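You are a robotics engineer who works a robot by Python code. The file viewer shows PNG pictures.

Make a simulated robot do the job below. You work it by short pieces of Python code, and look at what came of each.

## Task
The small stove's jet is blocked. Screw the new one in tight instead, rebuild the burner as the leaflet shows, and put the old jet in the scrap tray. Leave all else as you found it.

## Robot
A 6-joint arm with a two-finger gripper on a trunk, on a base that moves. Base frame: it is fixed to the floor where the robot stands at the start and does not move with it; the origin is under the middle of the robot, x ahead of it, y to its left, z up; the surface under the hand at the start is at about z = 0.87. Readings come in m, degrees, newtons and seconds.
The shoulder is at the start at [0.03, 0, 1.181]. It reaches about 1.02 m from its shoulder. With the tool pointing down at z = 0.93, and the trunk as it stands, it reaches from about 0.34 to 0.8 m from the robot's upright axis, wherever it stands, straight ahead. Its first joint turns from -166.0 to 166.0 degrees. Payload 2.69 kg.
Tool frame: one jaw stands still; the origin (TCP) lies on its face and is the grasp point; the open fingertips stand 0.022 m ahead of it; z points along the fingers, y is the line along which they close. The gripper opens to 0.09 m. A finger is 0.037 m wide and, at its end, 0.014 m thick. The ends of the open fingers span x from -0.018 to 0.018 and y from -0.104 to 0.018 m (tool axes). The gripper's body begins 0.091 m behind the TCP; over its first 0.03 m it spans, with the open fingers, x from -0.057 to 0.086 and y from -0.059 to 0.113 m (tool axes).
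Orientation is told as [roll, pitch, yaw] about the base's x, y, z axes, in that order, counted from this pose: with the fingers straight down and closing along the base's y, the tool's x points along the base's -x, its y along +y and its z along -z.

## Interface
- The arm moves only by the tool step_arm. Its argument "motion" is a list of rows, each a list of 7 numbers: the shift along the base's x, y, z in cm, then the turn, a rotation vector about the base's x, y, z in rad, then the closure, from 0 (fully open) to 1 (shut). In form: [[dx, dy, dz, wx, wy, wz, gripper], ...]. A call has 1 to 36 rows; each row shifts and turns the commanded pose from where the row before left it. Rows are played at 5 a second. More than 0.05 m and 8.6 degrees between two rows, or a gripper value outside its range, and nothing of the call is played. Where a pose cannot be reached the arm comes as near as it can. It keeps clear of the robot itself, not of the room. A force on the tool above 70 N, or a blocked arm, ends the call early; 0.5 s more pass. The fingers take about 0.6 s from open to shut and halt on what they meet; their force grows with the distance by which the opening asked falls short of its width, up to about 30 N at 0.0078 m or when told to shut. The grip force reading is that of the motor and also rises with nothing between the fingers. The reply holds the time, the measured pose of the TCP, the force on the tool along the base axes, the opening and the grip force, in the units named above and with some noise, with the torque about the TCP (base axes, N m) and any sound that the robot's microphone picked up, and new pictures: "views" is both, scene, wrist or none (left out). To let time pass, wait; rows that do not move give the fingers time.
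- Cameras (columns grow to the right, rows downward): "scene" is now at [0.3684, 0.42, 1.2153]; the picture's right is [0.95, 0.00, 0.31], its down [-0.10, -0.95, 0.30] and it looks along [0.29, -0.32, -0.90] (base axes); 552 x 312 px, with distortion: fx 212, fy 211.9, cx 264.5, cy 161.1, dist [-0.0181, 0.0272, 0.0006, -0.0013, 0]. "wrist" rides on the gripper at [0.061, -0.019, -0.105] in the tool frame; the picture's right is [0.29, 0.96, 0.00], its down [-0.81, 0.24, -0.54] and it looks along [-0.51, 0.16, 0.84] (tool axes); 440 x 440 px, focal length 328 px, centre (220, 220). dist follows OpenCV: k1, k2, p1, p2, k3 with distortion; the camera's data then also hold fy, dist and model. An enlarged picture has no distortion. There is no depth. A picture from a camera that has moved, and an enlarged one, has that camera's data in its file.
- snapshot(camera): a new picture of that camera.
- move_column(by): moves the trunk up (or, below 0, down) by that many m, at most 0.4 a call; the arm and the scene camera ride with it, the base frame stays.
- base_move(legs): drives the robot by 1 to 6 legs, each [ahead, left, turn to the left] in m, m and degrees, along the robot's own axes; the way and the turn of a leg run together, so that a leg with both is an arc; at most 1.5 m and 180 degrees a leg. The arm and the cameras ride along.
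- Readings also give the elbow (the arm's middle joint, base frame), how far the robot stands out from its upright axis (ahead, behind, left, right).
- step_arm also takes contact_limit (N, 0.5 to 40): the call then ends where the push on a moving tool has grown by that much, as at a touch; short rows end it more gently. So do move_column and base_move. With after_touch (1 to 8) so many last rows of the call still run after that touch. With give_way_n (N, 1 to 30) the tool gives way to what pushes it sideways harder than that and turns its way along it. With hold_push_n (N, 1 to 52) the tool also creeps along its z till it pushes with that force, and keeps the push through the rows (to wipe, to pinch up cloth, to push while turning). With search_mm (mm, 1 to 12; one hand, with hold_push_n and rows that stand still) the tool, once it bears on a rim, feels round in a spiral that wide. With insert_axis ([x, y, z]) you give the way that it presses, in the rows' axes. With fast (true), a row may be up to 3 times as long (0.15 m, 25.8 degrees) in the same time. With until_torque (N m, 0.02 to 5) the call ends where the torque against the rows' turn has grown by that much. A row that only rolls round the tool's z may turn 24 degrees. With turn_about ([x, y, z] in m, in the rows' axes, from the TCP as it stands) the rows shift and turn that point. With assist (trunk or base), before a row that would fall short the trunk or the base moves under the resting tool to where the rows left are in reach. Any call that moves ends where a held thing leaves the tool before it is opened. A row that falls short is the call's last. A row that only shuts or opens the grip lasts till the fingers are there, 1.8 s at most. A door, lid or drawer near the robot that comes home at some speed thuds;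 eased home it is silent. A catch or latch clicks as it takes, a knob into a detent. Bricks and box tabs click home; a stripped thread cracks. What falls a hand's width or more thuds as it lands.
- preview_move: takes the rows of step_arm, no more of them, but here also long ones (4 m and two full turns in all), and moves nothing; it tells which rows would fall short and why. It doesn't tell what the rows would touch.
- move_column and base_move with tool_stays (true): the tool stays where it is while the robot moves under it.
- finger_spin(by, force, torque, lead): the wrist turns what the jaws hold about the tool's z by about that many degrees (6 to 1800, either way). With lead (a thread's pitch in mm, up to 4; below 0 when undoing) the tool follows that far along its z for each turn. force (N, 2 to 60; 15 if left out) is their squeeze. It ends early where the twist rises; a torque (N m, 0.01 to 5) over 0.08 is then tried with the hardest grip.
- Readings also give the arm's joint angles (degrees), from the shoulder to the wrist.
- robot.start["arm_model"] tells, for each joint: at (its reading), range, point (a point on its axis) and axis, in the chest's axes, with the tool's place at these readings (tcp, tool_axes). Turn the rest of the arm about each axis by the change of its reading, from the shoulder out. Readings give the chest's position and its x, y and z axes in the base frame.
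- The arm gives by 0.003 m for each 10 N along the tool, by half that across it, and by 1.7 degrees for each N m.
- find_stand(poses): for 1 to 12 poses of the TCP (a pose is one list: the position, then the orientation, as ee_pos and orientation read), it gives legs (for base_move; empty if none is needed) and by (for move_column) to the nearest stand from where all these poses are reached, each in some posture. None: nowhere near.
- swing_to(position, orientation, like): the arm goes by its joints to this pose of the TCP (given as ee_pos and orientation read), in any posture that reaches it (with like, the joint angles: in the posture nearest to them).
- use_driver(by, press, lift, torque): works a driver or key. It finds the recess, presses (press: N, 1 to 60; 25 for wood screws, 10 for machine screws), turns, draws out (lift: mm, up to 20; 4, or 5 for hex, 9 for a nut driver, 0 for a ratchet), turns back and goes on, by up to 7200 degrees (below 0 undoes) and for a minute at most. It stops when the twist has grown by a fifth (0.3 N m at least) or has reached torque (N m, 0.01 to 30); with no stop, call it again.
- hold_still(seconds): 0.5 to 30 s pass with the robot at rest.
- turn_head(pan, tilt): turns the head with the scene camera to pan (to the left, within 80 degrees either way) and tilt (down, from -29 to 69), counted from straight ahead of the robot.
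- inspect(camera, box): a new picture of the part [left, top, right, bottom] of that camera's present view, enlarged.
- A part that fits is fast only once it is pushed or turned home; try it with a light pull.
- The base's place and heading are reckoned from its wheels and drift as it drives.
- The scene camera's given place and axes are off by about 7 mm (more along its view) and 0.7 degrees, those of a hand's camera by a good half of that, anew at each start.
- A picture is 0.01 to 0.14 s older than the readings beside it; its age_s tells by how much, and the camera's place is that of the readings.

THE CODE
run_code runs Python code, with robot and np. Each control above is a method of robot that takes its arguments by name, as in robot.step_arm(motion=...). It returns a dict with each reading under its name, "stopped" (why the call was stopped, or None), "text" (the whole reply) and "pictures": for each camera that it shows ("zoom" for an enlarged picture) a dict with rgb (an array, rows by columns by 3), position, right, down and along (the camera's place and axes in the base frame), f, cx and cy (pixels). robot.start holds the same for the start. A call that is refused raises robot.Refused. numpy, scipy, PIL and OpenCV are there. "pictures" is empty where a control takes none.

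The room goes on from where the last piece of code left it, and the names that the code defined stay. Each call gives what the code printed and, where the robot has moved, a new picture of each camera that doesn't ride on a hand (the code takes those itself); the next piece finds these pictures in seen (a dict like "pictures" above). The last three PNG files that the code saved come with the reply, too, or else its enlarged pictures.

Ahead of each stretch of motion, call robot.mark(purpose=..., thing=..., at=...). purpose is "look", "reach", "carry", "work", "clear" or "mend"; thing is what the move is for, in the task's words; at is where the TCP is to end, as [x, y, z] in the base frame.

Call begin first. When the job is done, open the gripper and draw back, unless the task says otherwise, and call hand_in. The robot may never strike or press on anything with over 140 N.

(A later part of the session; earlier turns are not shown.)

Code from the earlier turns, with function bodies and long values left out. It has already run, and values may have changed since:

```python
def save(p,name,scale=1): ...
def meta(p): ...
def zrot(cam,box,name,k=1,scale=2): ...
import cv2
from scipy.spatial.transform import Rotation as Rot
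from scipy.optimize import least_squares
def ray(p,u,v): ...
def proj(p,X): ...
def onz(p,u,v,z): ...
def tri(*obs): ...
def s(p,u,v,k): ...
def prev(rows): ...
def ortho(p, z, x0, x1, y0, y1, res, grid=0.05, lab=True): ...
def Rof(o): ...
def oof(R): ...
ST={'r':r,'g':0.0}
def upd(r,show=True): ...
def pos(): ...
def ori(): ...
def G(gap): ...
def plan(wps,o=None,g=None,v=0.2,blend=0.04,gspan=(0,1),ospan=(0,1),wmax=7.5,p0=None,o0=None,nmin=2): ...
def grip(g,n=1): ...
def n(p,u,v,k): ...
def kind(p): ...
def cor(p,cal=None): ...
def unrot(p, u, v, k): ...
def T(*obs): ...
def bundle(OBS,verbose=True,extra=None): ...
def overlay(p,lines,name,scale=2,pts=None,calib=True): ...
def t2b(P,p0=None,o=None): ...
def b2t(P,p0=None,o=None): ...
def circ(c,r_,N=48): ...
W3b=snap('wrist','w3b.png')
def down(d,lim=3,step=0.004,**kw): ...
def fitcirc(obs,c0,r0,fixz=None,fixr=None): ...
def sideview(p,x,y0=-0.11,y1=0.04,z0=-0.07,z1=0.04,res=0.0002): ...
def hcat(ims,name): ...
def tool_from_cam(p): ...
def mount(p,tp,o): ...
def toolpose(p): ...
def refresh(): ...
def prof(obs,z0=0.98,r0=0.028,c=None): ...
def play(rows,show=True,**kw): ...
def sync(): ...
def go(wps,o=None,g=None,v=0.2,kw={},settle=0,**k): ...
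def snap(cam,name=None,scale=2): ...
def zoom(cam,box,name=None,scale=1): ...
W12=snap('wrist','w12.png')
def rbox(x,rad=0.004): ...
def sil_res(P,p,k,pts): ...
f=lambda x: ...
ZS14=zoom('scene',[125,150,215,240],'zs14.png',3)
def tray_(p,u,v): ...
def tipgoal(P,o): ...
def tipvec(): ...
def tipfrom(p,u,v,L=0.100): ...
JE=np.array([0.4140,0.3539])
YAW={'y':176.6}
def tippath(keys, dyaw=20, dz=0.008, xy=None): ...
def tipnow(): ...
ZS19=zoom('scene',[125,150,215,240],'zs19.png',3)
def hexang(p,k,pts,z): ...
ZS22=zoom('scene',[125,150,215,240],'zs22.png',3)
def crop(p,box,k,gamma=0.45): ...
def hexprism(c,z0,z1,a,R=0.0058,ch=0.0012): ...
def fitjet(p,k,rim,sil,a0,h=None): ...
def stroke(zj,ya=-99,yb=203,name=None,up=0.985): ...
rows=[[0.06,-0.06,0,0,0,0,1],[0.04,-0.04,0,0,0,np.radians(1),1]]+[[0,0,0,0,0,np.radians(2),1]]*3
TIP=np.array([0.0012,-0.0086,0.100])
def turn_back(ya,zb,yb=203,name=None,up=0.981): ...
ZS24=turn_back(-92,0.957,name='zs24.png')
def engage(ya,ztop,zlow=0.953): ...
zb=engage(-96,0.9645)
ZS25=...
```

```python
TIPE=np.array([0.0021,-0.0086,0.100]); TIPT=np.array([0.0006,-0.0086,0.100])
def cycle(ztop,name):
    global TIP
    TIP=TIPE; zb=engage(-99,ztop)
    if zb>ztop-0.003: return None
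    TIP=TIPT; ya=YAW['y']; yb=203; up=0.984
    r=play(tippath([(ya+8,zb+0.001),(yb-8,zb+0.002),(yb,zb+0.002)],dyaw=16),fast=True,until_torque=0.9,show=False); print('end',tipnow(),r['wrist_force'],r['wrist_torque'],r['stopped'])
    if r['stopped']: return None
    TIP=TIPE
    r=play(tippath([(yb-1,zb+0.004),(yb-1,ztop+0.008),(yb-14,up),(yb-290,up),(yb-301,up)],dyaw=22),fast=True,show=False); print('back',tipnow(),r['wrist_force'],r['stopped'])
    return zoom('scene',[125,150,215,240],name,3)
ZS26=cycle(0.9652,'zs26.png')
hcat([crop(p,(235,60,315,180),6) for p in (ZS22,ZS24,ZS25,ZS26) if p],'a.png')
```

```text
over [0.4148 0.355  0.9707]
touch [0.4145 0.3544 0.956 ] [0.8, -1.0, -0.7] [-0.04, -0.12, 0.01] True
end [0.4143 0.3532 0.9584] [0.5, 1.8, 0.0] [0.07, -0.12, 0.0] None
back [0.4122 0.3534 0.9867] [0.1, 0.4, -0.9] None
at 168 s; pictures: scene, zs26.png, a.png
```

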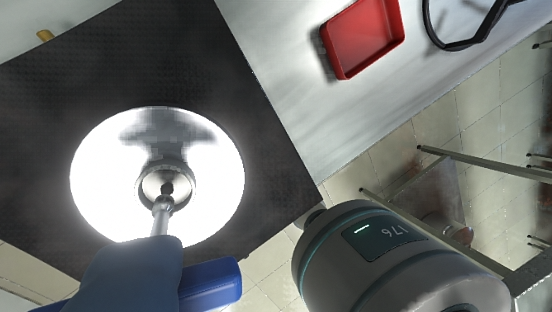

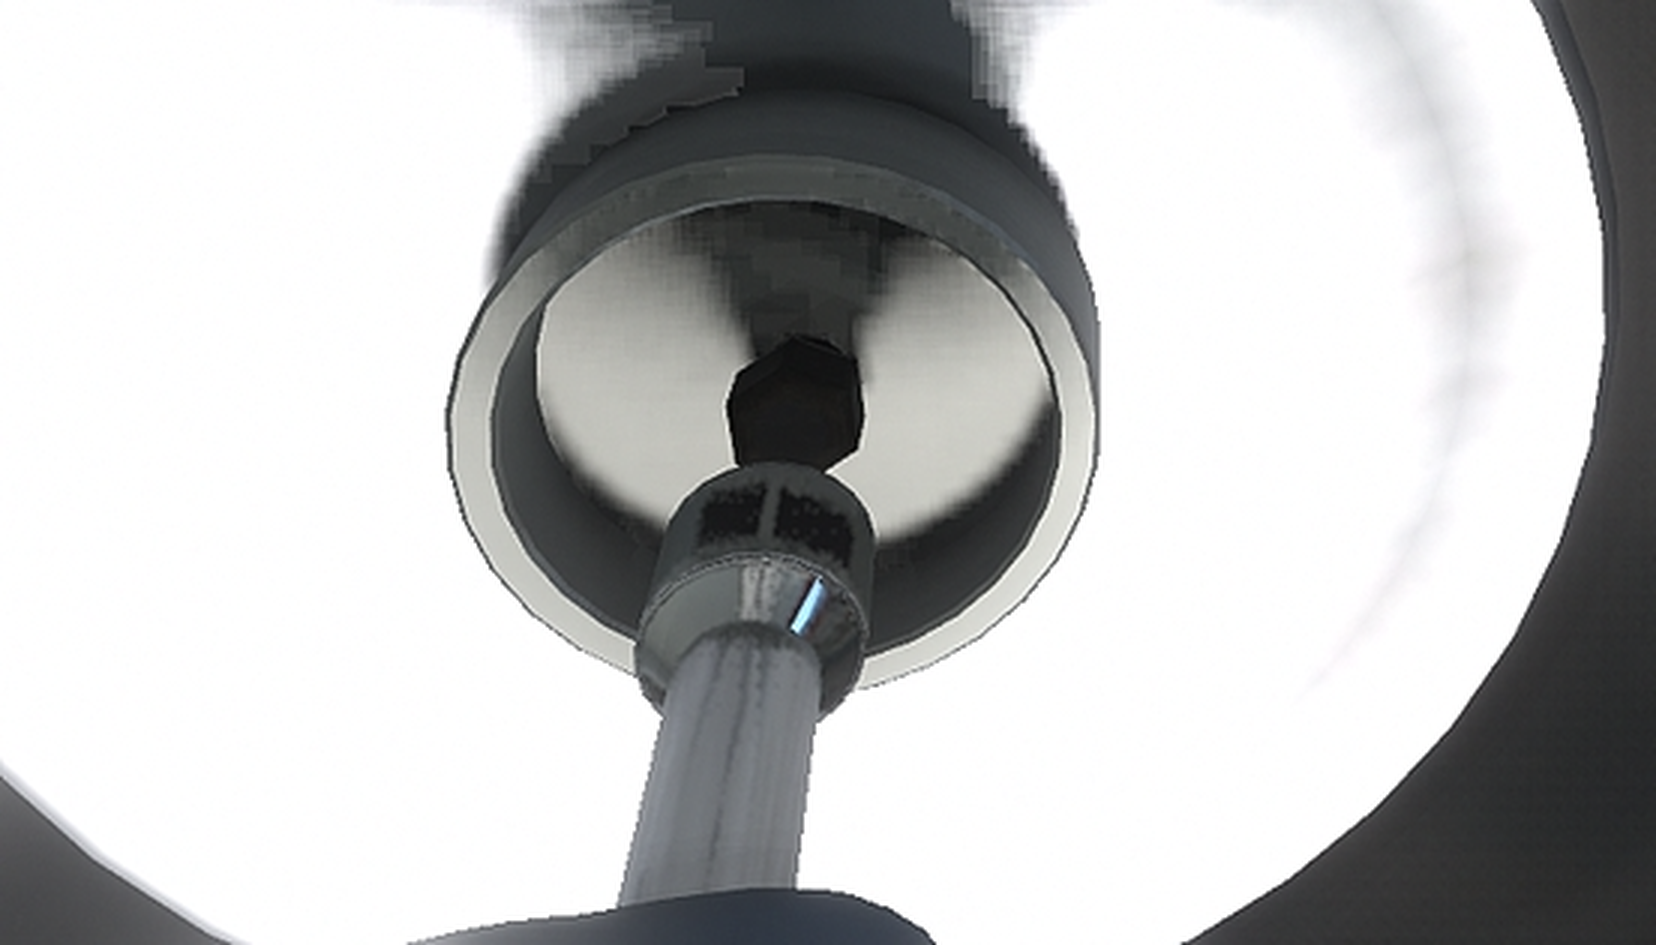

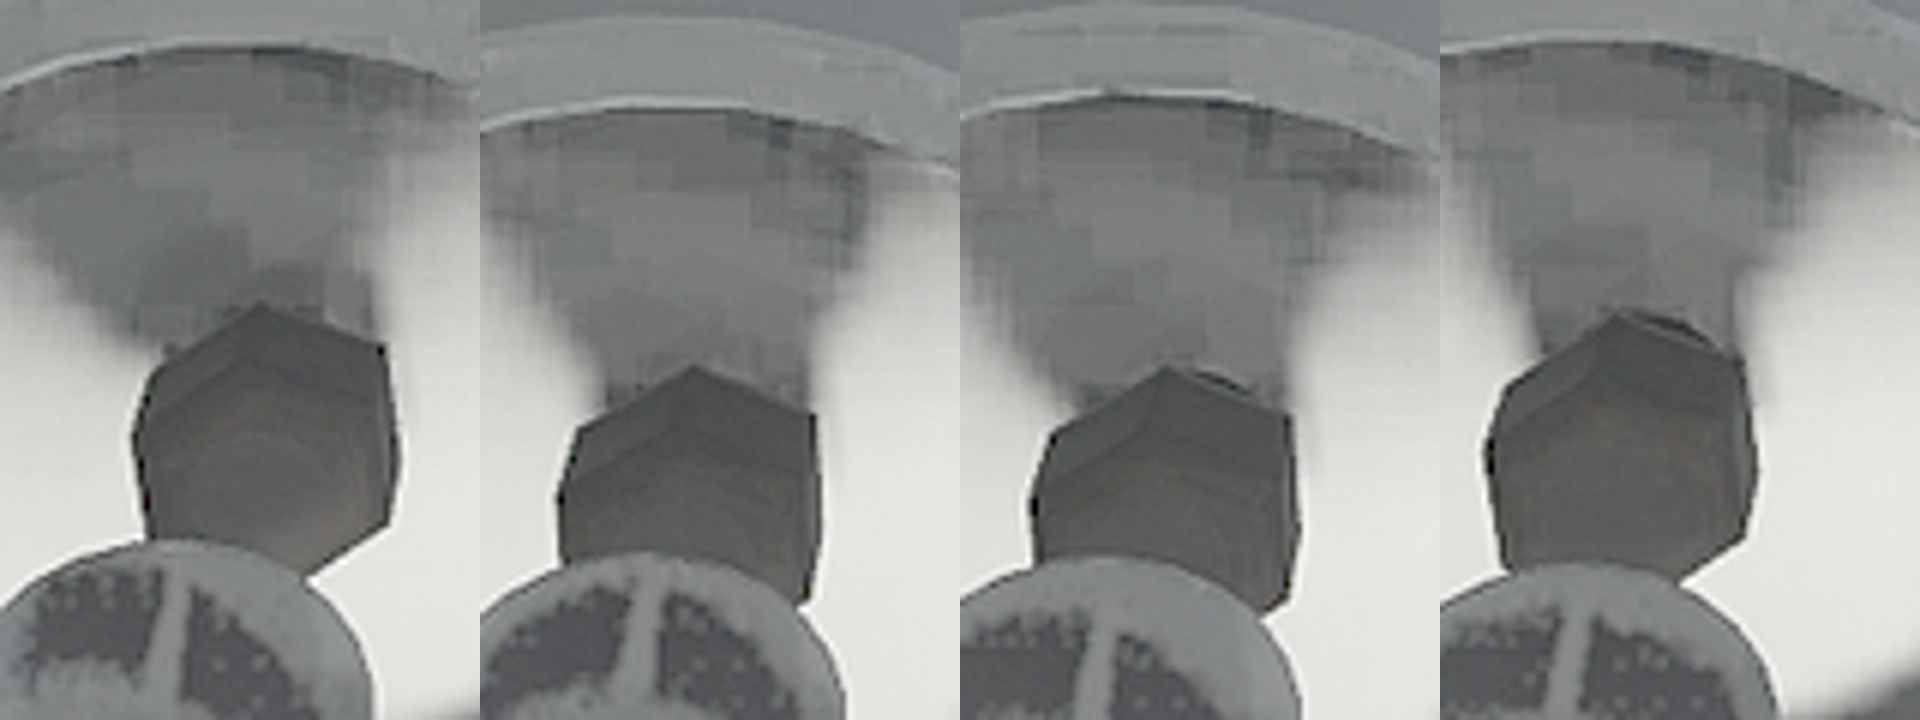

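```python
def autorim(p):
    # inner edge of the cup's rim, found along rays from its centre
    g=cv2.GaussianBlur(np.asarray(p['rgb']).astype(np.float32).mean(2),(0,0),0.7); return g
ZS27=cycle(0.966,'zs27.png')
hcat([crop(p,(235,60,315,180),6) for p in (ZS25,ZS26,ZS27) if p],'a.png')
```

```text
over [0.4122 0.3545 0.9721]
touch [0.4145 0.3539 0.9564] [1.2, 0.7, -0.6] [0.0, -0.05, 0.0] True
end [0.4135 0.3539 0.9598] [1.0, -0.5, -1.2] [-0.02, -0.17, -0.04] None
back [0.4124 0.3541 0.9853] [0.4, 0.6, -0.1] None
at 179 s; pictures: scene, zs27.png, a.png
```

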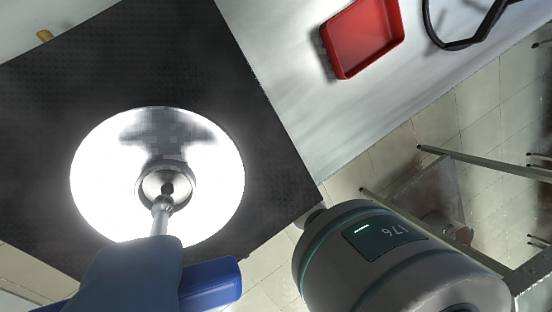

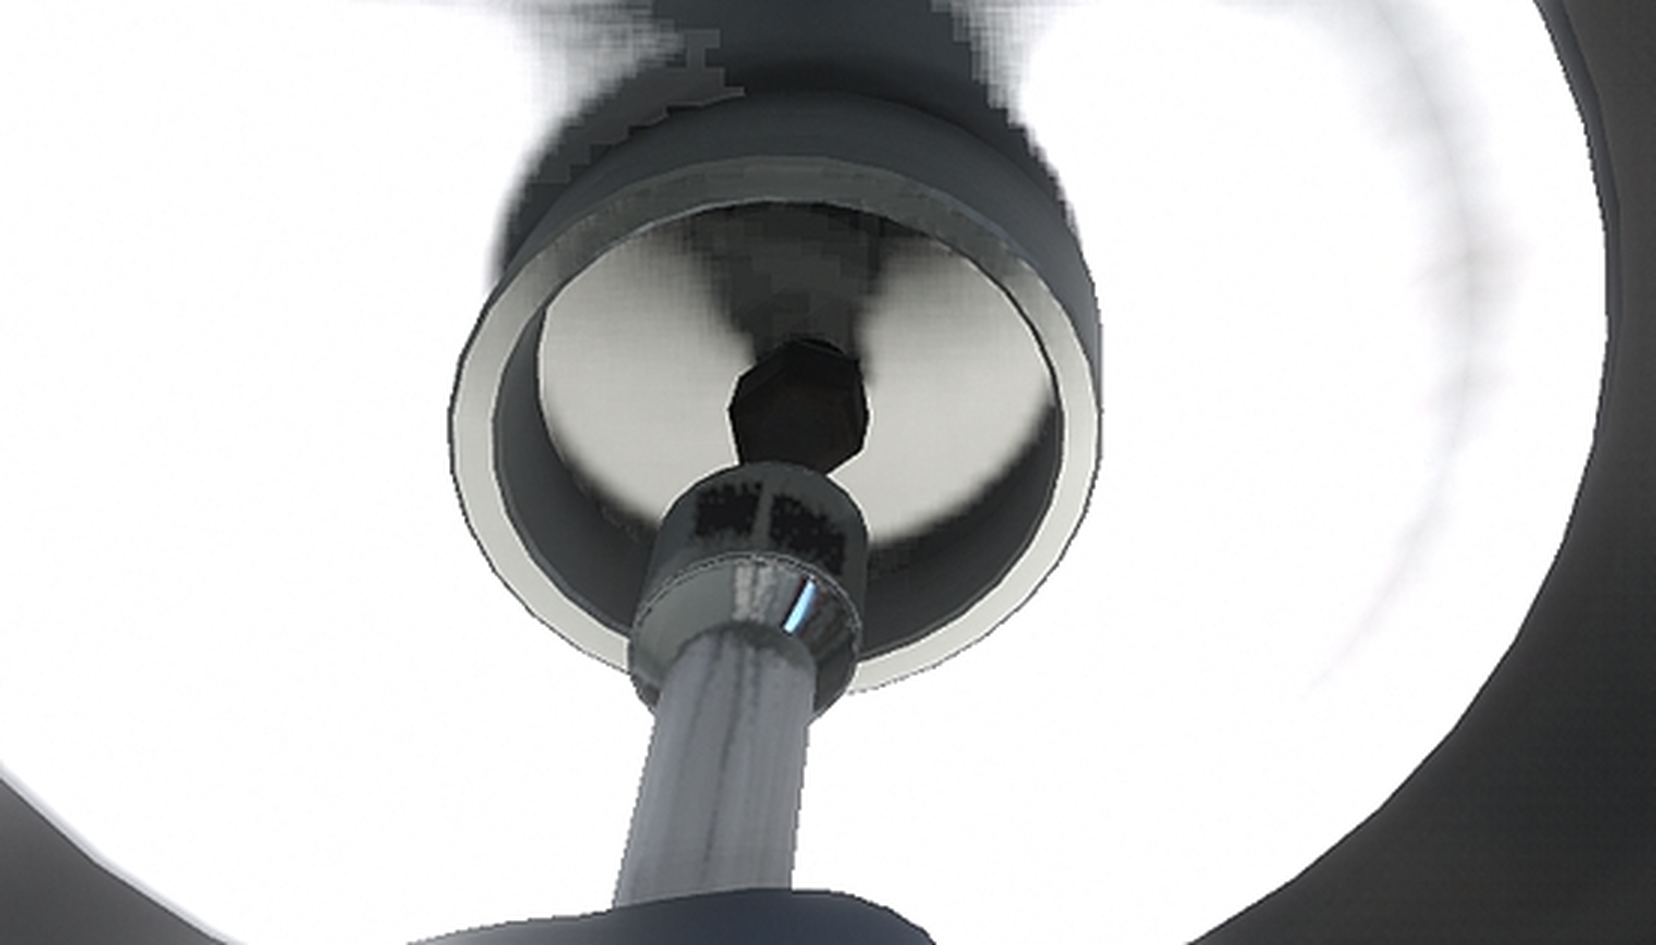

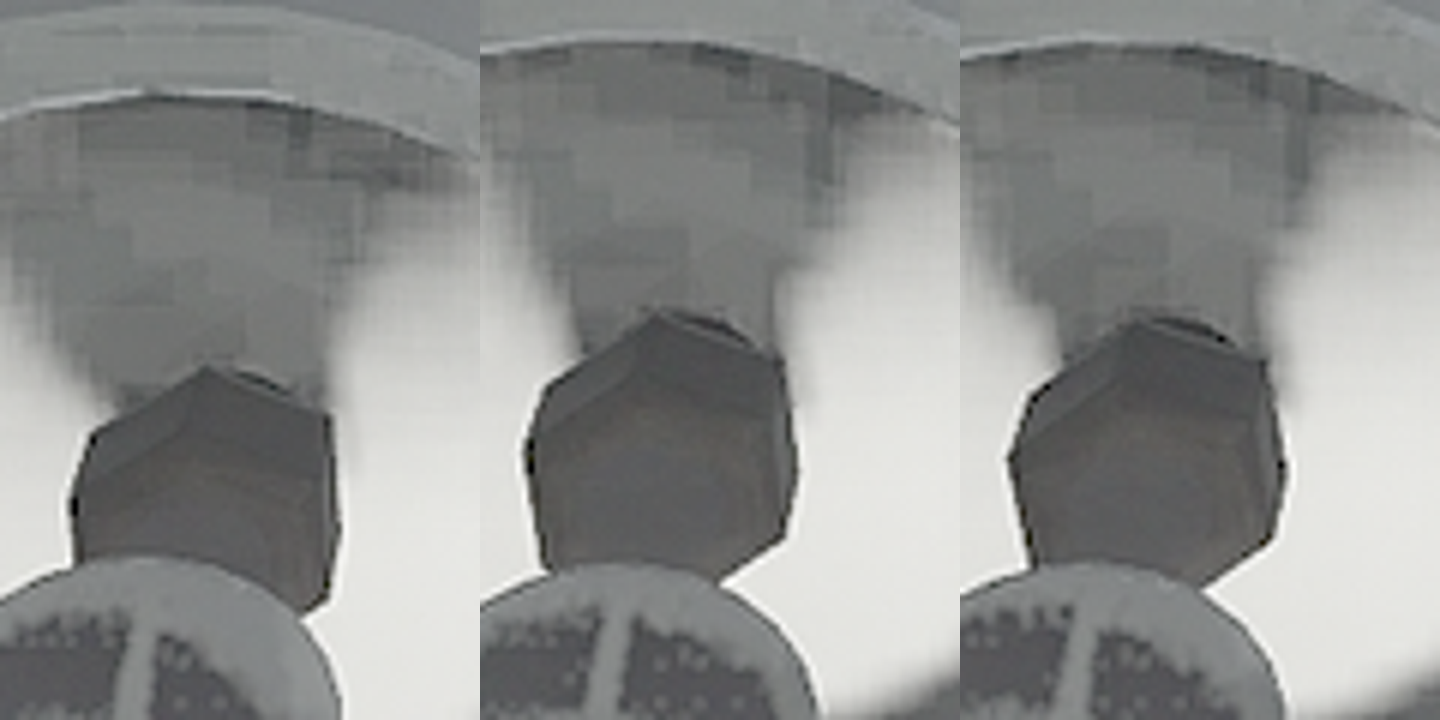

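```python
from scipy.ndimage import map_coordinates
def edgefit(p,uv,nrm,sign,span=3.0):
    g=cv2.GaussianBlur(np.asarray(p['rgb']).astype(np.float32).mean(2),(0,0),0.6); t=np.arange(-span,span+0.01,0.1); out=[];st=[]
    for q,n_ in zip(uv,nrm):
        P=q[None]+t[:,None]*n_[None]; v=map_coordinates(g,[P[:,1]-0.5,P[:,0]-0.5],order=3); d=np.gradient(v)*10*sign if sign else np.abs(np.gradient(v)*10)
        i=np.argmax(d); out.append(P[i]); st.append(d[i])
    return np.array(out),np.array(st)
def rimfit(p,c0,r0=0.0262,z=0.972,angs=None,sign=0):
    c=np.array(c0,float); rr=r0
    for span in (5,2.5):
        A=np.radians(np.arange(0,360,5.)); P=np.c_[c+rr*np.c_[np.cos(A),np.sin(A)],np.full(len(A),z)]; P2=np.c_[c+(rr+1e-3)*np.c_[np.cos(A),np.sin(A)],np.full(len(A),z)]
        q=cor(p); uv=proj(q,P); n_=proj(q,P2)-uv; n_/=np.linalg.norm(n_,axis=1)[:,None]
        E,st=edgefit(p,uv,n_,sign,span); W=np.array([onz(q,u,v,z)[:2] for u,v in E]); ok=st>12
        s_=least_squares(lambda x:(np.linalg.norm(W[ok]-x[:2],axis=1)-x[2])*1000,[*c,rr],loss='cauchy',f_scale=0.15,x_scale=1e-3); c,rr=s_.x[:2],s_.x[2]
    return c,rr,np.median(np.abs(s_.fun))
def jetfit(p,c,z0,a0,h=0.0085,R=0.00577):
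    from scipy.spatial import ConvexHull
    q=cor(p); x=np.array([z0,a0])
    for span in (3,1.5,1.5):
        uv=proj(q,hexprism(c,x[0]-h,x[0],x[1],R=R)); Hh=ConvexHull(uv); pts=[];nr=[]
        for (i,j),eq in zip(Hh.simplices,Hh.equations):
            L=np.linalg.norm(uv[i]-uv[j])
            for t in np.arange(1.5,L-1.4,1.0)/L: pts.append(uv[i]+(uv[j]-uv[i])*t); nr.append(eq[:2])
        E,st=edgefit(p,np.array(pts),np.array(nr),1,span); ok=st>5
        s_=least_squares(lambda y: sil_res(hexprism(c,y[0]-h,y[0],y[1],R=y[2]),p,1,E[ok]),[*x,R],x_scale=[1e-3,3,1e-4],loss='cauchy',f_scale=0.3); x=s_.x[:2]
    return s_.x,np.median(np.abs(s_.fun))
for nm,p,z,a in (('14',ZS14,0.966,22),('19',ZS19,0.967,26),('22',ZS22,0.968,51),('24',ZS24,0.9685,47),('25',ZS25,0.9693,50),('26',ZS26,0.970,52),('27',ZS27,0.9705,55)):
    c,rr,e=rimfit(p,[0.4141,0.3542],0.0225,sign=1); print(nm,c,round(rr,4),round(e,2),jetfit(p,c,z,a))
```

```text
14 [0.4139 0.3536] 0.0226 0.03 (array([ 0.9664, 23.6006,  0.0057]), np.float64(0.0707942238972521))
19 [0.414 0.355] 0.0225 0.07 (array([ 0.9675, 28.8573,  0.0057]), np.float64(0.16396853996502614))
22 [0.4139 0.3545] 0.0225 0.1 (array([ 0.9682, 49.5689,  0.0057]), np.float64(0.22919123725847612))
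24 [0.414  0.3543] 0.0226 0.05 (array([ 0.9693, 47.9045,  0.0057]), np.float64(0.1260676458538863))
25 [0.414  0.3543] 0.0225 0.08 (array([ 0.9699, 49.7773,  0.0057]), np.float64(0.22512052903036306))
26 [0.4141 0.3542] 0.0225 0.08 (array([ 0.9694, 51.1495,  0.0058]), np.float64(0.5377696006438839))
27 [0.4139 0.3543] 0.0225 0.08 (array([ 0.9692, 53.1801,  0.0058]), np.float64(0.6657508240344043))
at 179 s; pictures: none, as the robot has not moved
```

```python
def jetfit2(p,c,z0,a0,h=0.0085,R=0.00575):
    from scipy.spatial import ConvexHull
    q=cor(p); x=np.array([z0,a0])
    for span in (2.5,1.5,1.5):
        uv=proj(q,hexprism(c,x[0]-h,x[0],x[1],R=R)); Hh=ConvexHull(uv); pts=[];nr=[]
        for (i,j),eq in zip(Hh.simplices,Hh.equations):
            if eq[1]<-0.5: continue
            L=np.linalg.norm(uv[i]-uv[j])
            for t in np.arange(1.2,L-1.1,0.7)/L: pts.append(uv[i]+(uv[j]-uv[i])*t); nr.append(eq[:2])
        E,st=edgefit(p,np.array(pts),np.array(nr),1,span); ok=st>55
        s_=least_squares(lambda y: sil_res(hexprism(c,y[0]-h,y[0],y[1],R=R),p,1,E[ok]),x,x_scale=[1e-3,3],loss='cauchy',f_scale=0.3); x=s_.x[:2]
    return s_.x,round(np.median(np.abs(s_.fun)),2),ok.sum()
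for nm,p,z,a in (('14',ZS14,0.966,22),('19',ZS19,0.967,26),('22',ZS22,0.968,51),('24',ZS24,0.9685,47),('25',ZS25,0.9693,50),('26',ZS26,0.970,52),('27',ZS27,0.9705,55)):
    c,rr,e=rimfit(p,[0.4141,0.3542],0.0225,sign=1); print(nm,jetfit2(p,c,z,a))
ZS27b=zoom('scene',[150,172,190,205],'zs27b.png',2); crop(ZS27b,(150,0,420,315),4).save('a.png')
```

```text
14 (array([ 0.9663, 23.4657]), np.float64(0.1), np.int64(103))
19 (array([ 0.9674, 29.0712]), np.float64(0.19), np.int64(75))
22 (array([ 0.968 , 49.9573]), np.float64(0.21), np.int64(100))
24 (array([ 0.9691, 48.2359]), np.float64(0.1), np.int64(74))
25 (array([ 0.9699, 49.7367]), np.float64(0.11), np.int64(76))
26 (array([ 0.9696, 52.0082]), np.float64(0.4), np.int64(95))
27 (array([ 0.9693, 54.0209]), np.float64(0.9), np.int64(87))
at 179 s; pictures: zs27b.png, a.png
```

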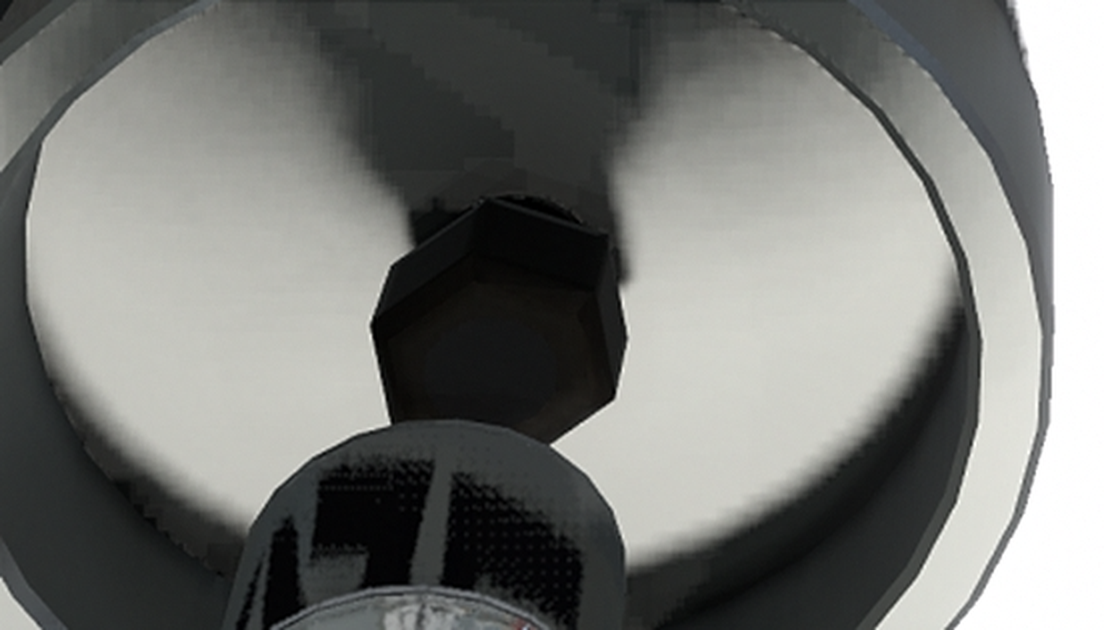

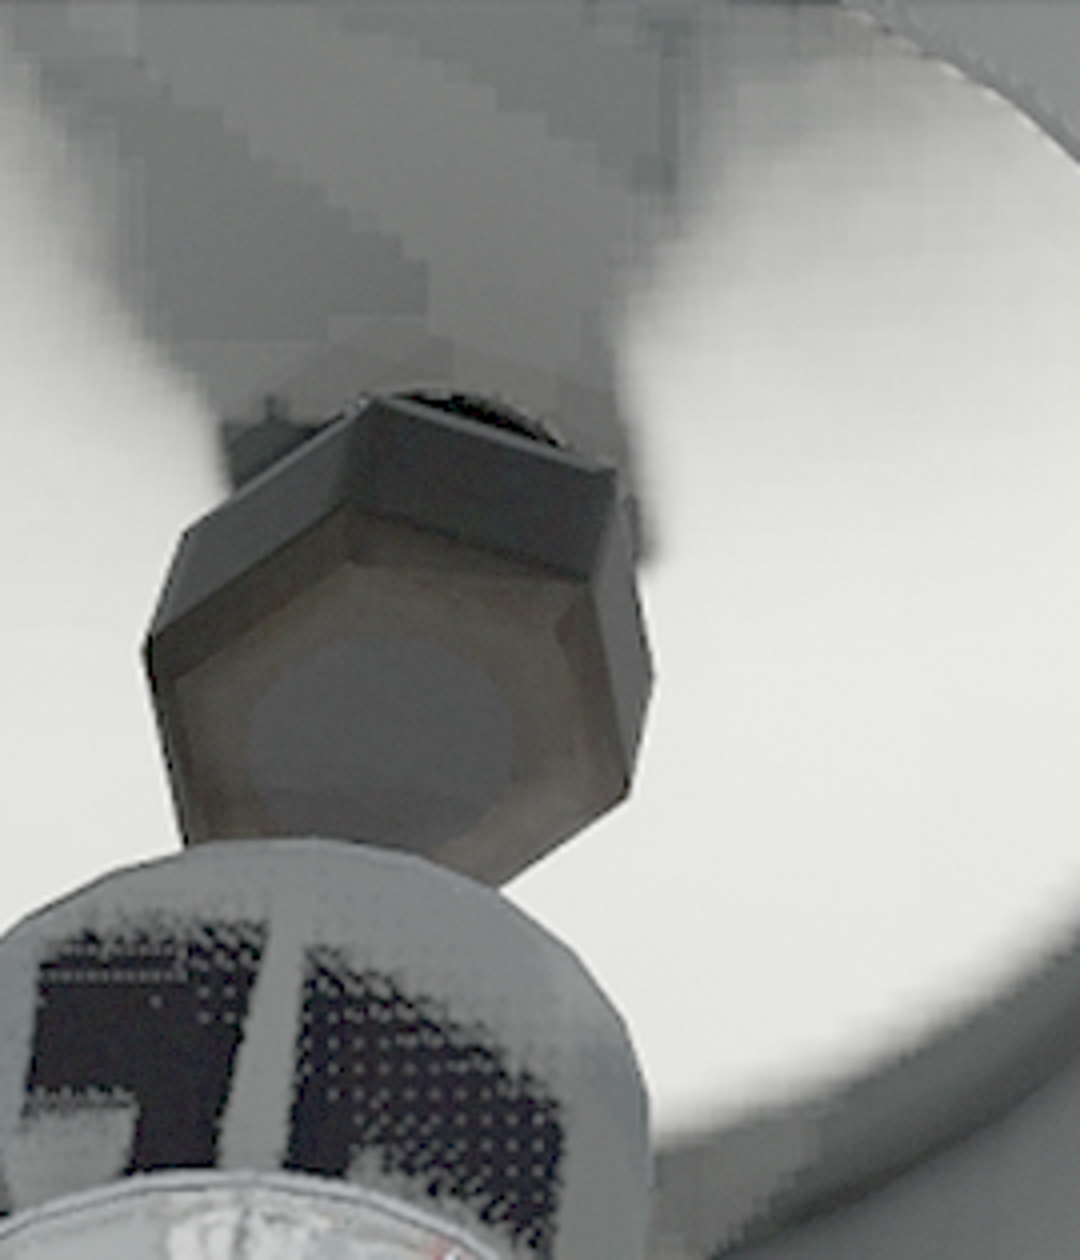

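```python
c,rr,e=rimfit(ZS27,[0.4141,0.3542],0.0225,sign=1)
q=dict(ZS27b); 
for k_ in('position','right','down','along'): q[k_]=ZS27[k_]
q=cor(q)
def cp(u,v): return np.array([150+u/4,v/4])
lowc=[cp(186,530),cp(380,398),cp(615,470)]; upc=[cp(145,652),cp(345,510),cp(592,582),cp(630,795)]; topc=cp(382,742)
def model(x,k0):
    Rm=Rot.from_rotvec([x[4],x[5],0]).as_matrix(); A=np.radians(x[3])+(k0-np.arange(4))*np.pi/3; u=0.00577*np.c_[np.cos(A),np.sin(A)]
    L=np.c_[u[:3],np.full(3,-x[6])]; U=np.c_[u,np.full(4,-0.0012)]
    return np.vstack([L,U,[[0,0,0]]])@Rm.T+[c[0]+x[0],c[1]+x[1],x[2]]
obs=np.vstack(lowc+upc+[topc])
best=None
for k0 in range(6):
    f=lambda y:(proj(q,model([0,0,y[0],y[1],0,0,y[2]],k0))-obs).ravel()
    s_=least_squares(f,[0.97,54,0.008],x_scale=[1e-3,3,1e-3])
    if best is None or s_.cost<best[0].cost: best=(s_,k0)
print(best[0].x,np.round(best[0].fun,1),best[1]); k0=best[1]; y=best[0].x
f=lambda x:np.r_[(proj(q,model(x,k0))-obs).ravel(),x[0]/0.001,x[1]/0.001,x[4]/0.1,x[5]/0.1]
s_=least_squares(f,[0,0,y[0],y[1],0,0,y[2]],x_scale=[1e-3,1e-3,1e-3,3,.02,.02,1e-3]); print(s_.x,np.round(s_.fun,1))
```

```text
[  0.9701 172.4769   0.0079] [-2.9 -1.  -1.  -1.3 -1.2  0.6 -2.7 -2.7 -0.7 -1.6 -1.9  0.6 -2.8  0.8
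 -2.1  0.1] 4
[ -0.0006   0.       0.969  174.0537  -0.0059  -0.0082   0.0079] [-0.3  0.6  0.1 -0.5  0.3 -0.1 -0.2 -0.6  0.2 -0.3 -0.7  0.4  0.2 -0.2
  0.5  0.7 -0.6  0.  -0.1 -0.1]
at 179 s; pictures: none, as the robot has not moved
```

```python
ZF1=zoom('wrist',[100,130,280,310],'zf1.png',2)
hcat([crop(p,(40,110,290,330),3,gamma=0.7) for p in (W12,W3b)],'a.png')
ZF2=zoom('scene',[60,215,215,312],'zf2.png',2)
```

```text
at 179 s; pictures: zf1.png, a.png, zf2.png
```

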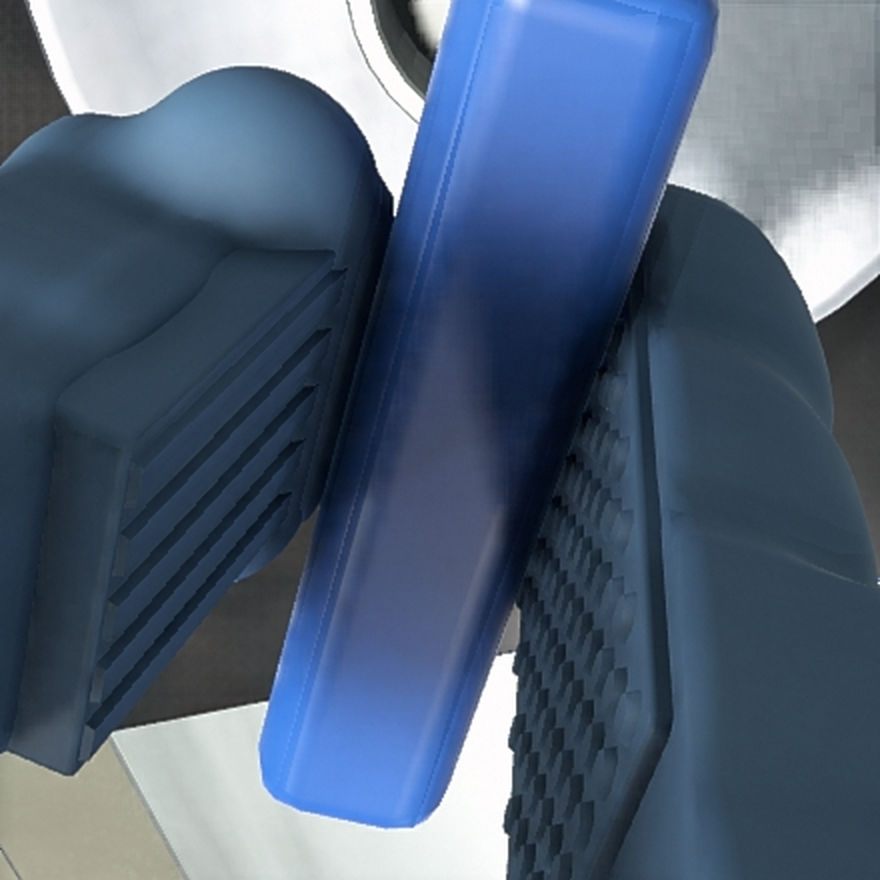

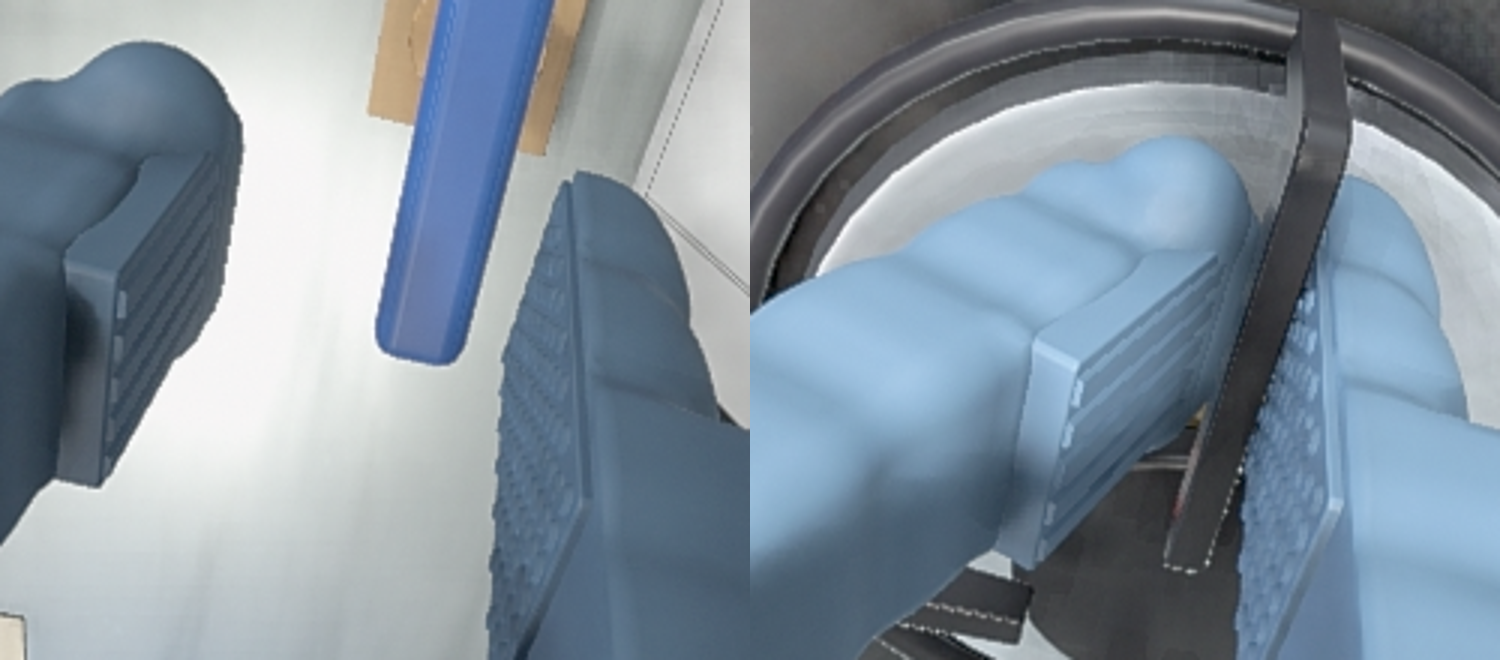

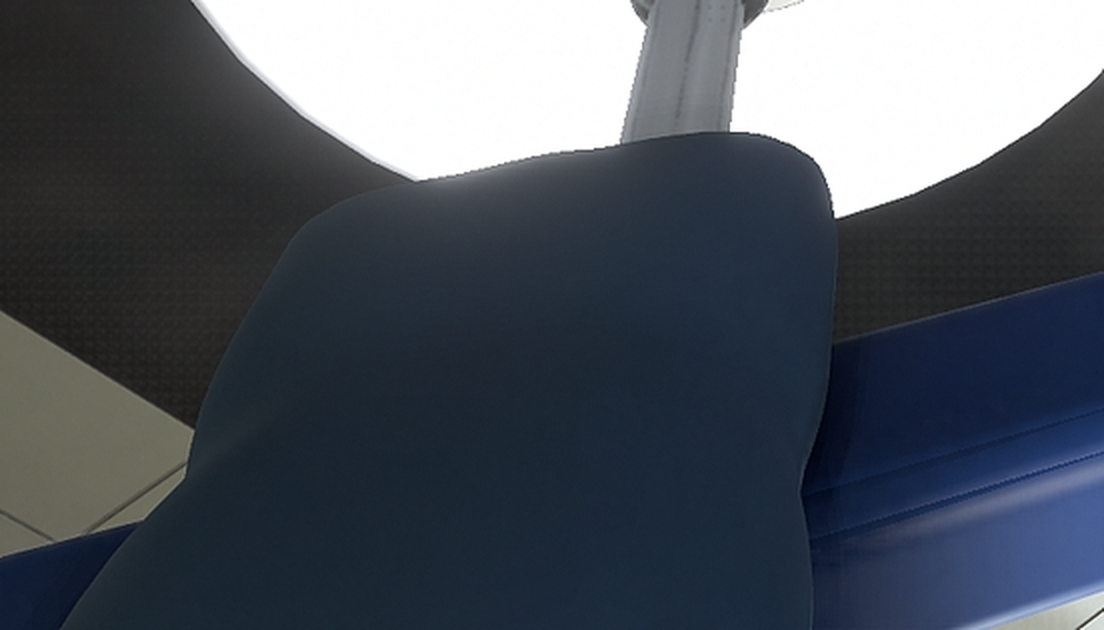

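```python
print(ST['cmd'],oof(ST['cmdR']),ST['g'],refresh())
c,rr,e=rimfit(ZS27,[0.4141,0.3542],0.0225,sign=1)
tp=onz(cor(ZS27),766/3,540/3,0.9853); print('tip seen - rim',tp[:2]-c,' tip by reading - JE',np.array([0.4124,0.3541])-JE)
TIP=np.array([0.0030,-0.0086,0.100]); PIV=np.array([-0.0015,-0.0088,0.003])
def Rkey(yaw):
    a=TIP-PIV; a/=np.linalg.norm(a); ax=np.cross(a,[0,0,1.]); return Rof([0,0,yaw])@Rot.from_rotvec(ax/np.linalg.norm(ax)*np.arcsin(np.linalg.norm(ax))).as_matrix()
STD=np.array([0.7464,0.0500]); Rk=Rkey(-66.6); ok_=oof(Rk); print(ok_)
hov=np.r_[STD,0.932]-Rk@TIP
robot.mark(purpose='carry',thing='socket key',at=(np.r_[STD,0.885]-Rk@TIP).tolist())
c0=ST['cmd']
go([c0+[0,0,0.02],[0.60,0.19,1.10],[hov[0],hov[1],1.075],hov],o=ok_,v=0.2,blend=0.04,settle=1)
print('tip',tipnow())
ZS28=zoom('scene',[125,150,215,240],'zs28.png',3)
```

```text
[0.4222 0.3506 1.084 ] [  0.   0. -98.] 1.0 (array([0.4213, 0.3507, 1.0859]), array([ -0.1941,   0.1575, -97.512 ]))
tip seen - rim [-0.002   0.0008]  tip by reading - JE [-0.0016  0.0002]
[ -0.1181  -2.6561 -66.5973]
t: 182.7 | ee_pos: [0.7536, 0.0521, 1.0331] | orientation: [-0.3, -2.4, -66.3] | wrist_force: [0.6, 0.1, -1.6] | wrist_torque: [0.04, -0.02, -0.02] | finger_gap: 0.0169 | finger_force: 30.0 | joint angles: [-4.9, 55.4, 0.0, 56.8, -2.6, 67.0, 72.1]
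   > joints allow a turn about the tool's z of: [100.0, -240.0]
  cmd [0.7538 0.055  1.032 ] cam pose [0.7535 0.0519 1.0326] [ -0.2743  -2.4448 -66.2286]
tip [0.7457 0.0471 0.9326]
at 183 s; pictures: scene, zs28.png
```

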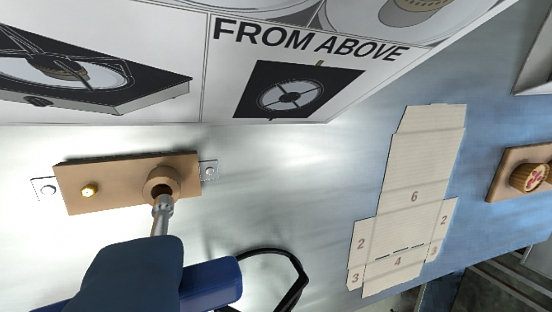

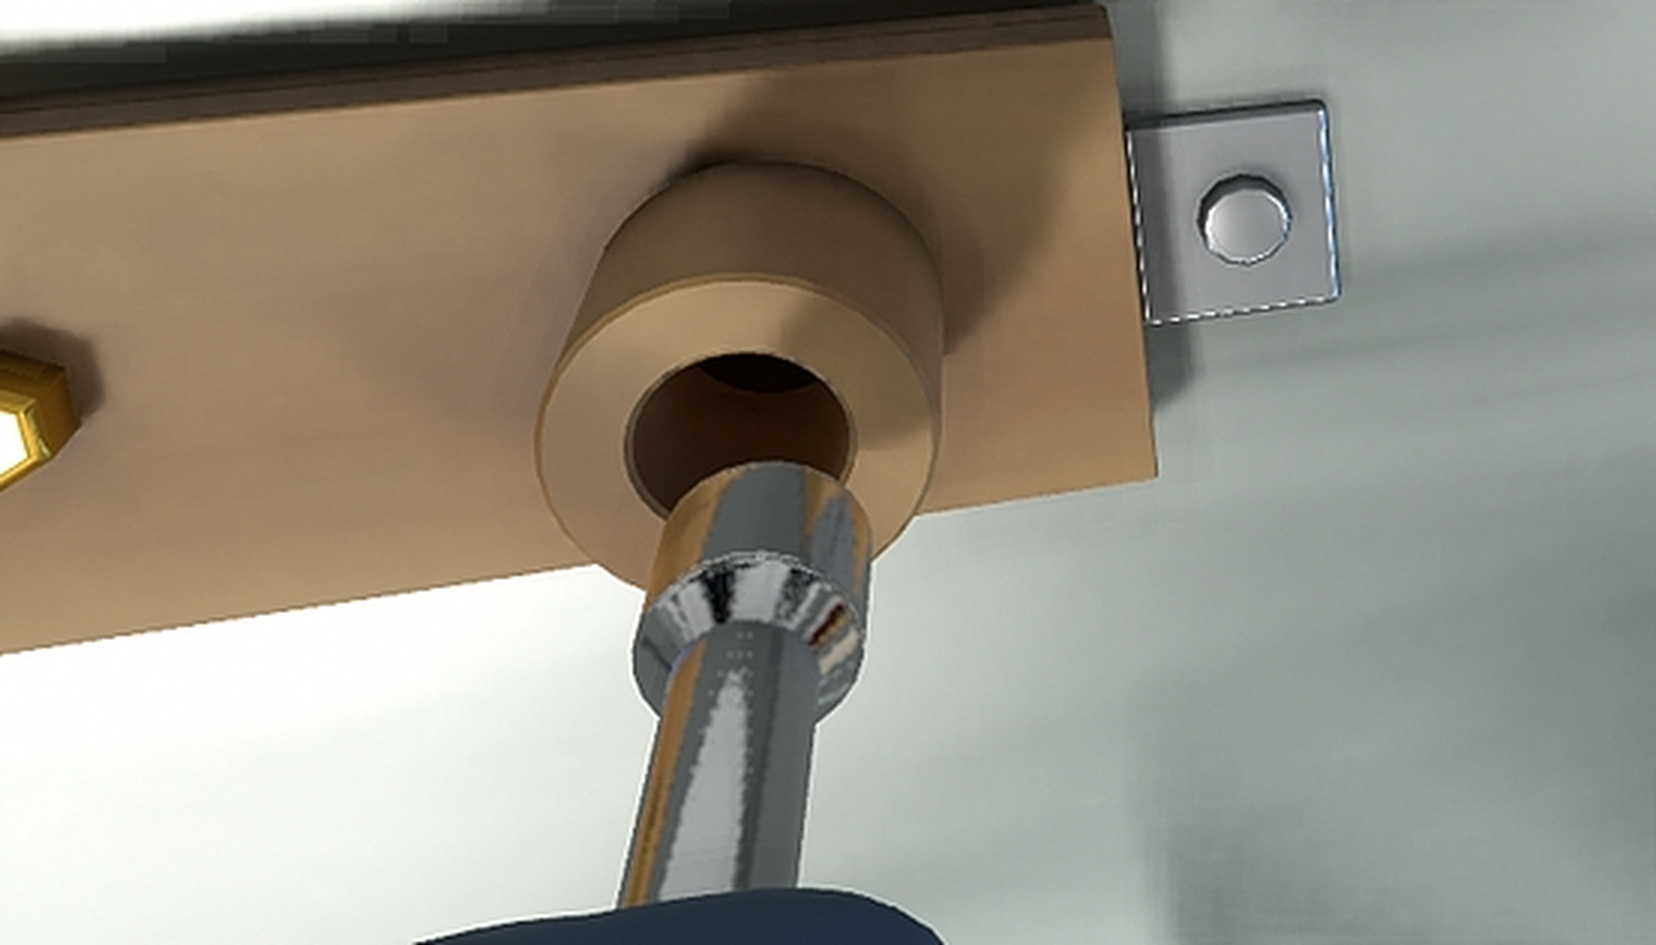

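```python
h=onz(cor(ZS28),740/3,441/3,0.918); tp=onz(cor(ZS28),768/3,540/3,0.9326); off=tp[:2]-h[:2]; print(h,tp,off)
go([ST['cmd']+[-off[0]*0.5,-off[1]*0.6,-0.009]],v=0.04,settle=1); print('tip',tipnow())
ZS29=zoom('scene',[125,150,215,240],'zs29.png',3)
```

```text
[0.7465 0.0503 0.918 ] [0.7454 0.0466 0.9326] [-0.0011 -0.0037]
t: 183.6 | ee_pos: [0.753, 0.0562, 1.0232] | orientation: [-0.3, -2.4, -66.3] | wrist_force: [-0.3, 0.4, -1.1] | wrist_torque: [-0.05, 0.0, 0.02] | finger_gap: 0.0169 | finger_force: 29.7 | joint angles: [-5.2, 55.9, 0.0, 57.2, -2.6, 66.0, 72.5]
   > joints allow a turn about the tool's z of: [100.0, -240.0]
  cmd [0.7544 0.0572 1.023 ] cam pose [0.7538 0.0564 1.0239] [ -0.0817  -2.4817 -66.1943]
tip [0.7463 0.0516 0.9239]
at 184 s; pictures: scene, zs29.png
```

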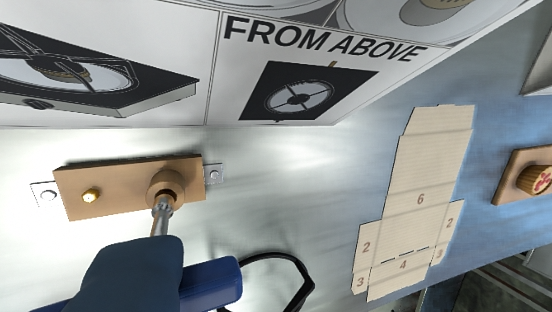

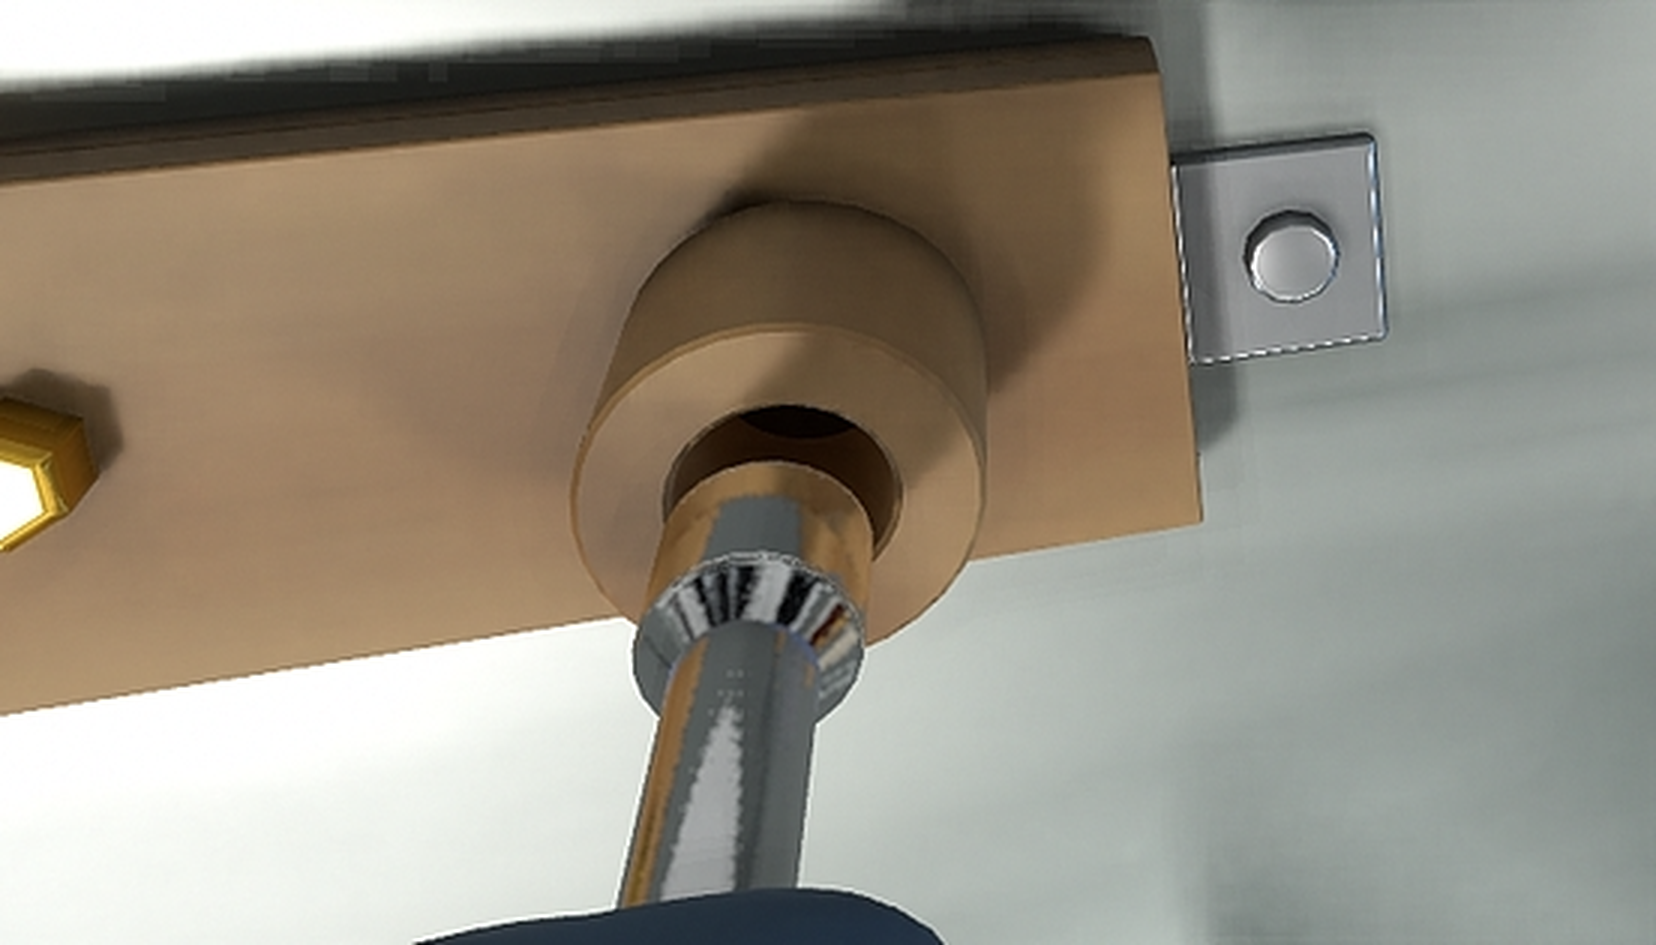

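```python
h=onz(cor(ZS29),783/3,496/3,0.918); tp=onz(cor(ZS29),768/3,540/3,0.9236); off=tp[:2]-h[:2]; print(off)
rows=[[-off[0]*80,-off[1]*100,-0.3,0,0,0,1]]+[[0,0,-0.5,0,0,0,1]]*8
r=play(rows,contact_limit=5); print('tip',tipnow())
```

```text
[-0.0013  0.0004]
t: 184.9 | ee_pos: [0.7562, 0.0558, 1.0146] | orientation: [0.0, -2.5, -66.4] | wrist_force: [0.5, 0.3, 1.6] | wrist_torque: [0.01, -0.04, 0.02] | finger_gap: 0.0169 | finger_force: 30.0 | joint angles: [-5.2, 56.7, 0.0, 57.2, -2.6, 65.2, 72.5] | stopped: stopped in row 4: the force on the tool changed by as much as was asked; the commanded pose now lies on the row's line, as far along as the tool got
   > joints allow a turn about the tool's z of: [100.0, -240.0]
   > stopped in row 4: the force on the tool changed by as much as was asked; the commanded pose now lies on the row's line, as far along as the tool got
tip [0.7489 0.0511 0.9146]
at 185 s; pictures: scene
```

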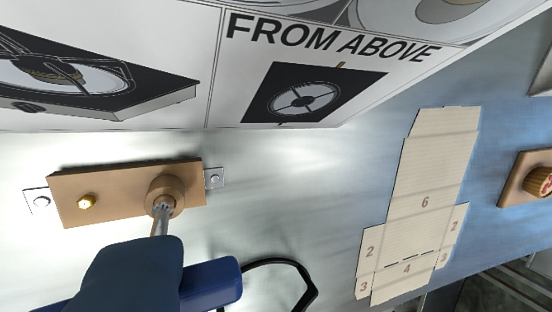

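```python
rows=[[-0.12,-0.05,0.08,0,0,0,1],[-0.13,-0.05,0,0,0,0,1],[0,0,-0.1,0,0,0,1]]+[[0,0,-0.5,0,0,0,1]]*7
r=play(rows,contact_limit=5); print('tip',tipnow())
ZS30=zoom('scene',[125,150,215,240],'zs30.png',2)
```

```text
t: 186.5 | ee_pos: [0.7535, 0.0541, 1.0159] | orientation: [0.0, -2.5, -66.4] | wrist_force: [-0.3, 0.6, 1.1] | wrist_torque: [0.02, -0.01, 0.01] | finger_gap: 0.0169 | finger_force: 29.7 | joint angles: [-5.1, 56.3, 0.0, 58.0, -2.6, 64.8, 72.4] | stopped: stopped in row 5: the force on the tool changed by as much as was asked; the commanded pose now lies on the row's line, as far along as the tool got
   > joints allow a turn about the tool's z of: [100.0, -240.0]
   > stopped in row 5: the force on the tool changed by as much as was asked; the commanded pose now lies on the row's line, as far along as the tool got
tip [0.7462 0.0494 0.9159]
at 187 s; pictures: scene, zs30.png
```

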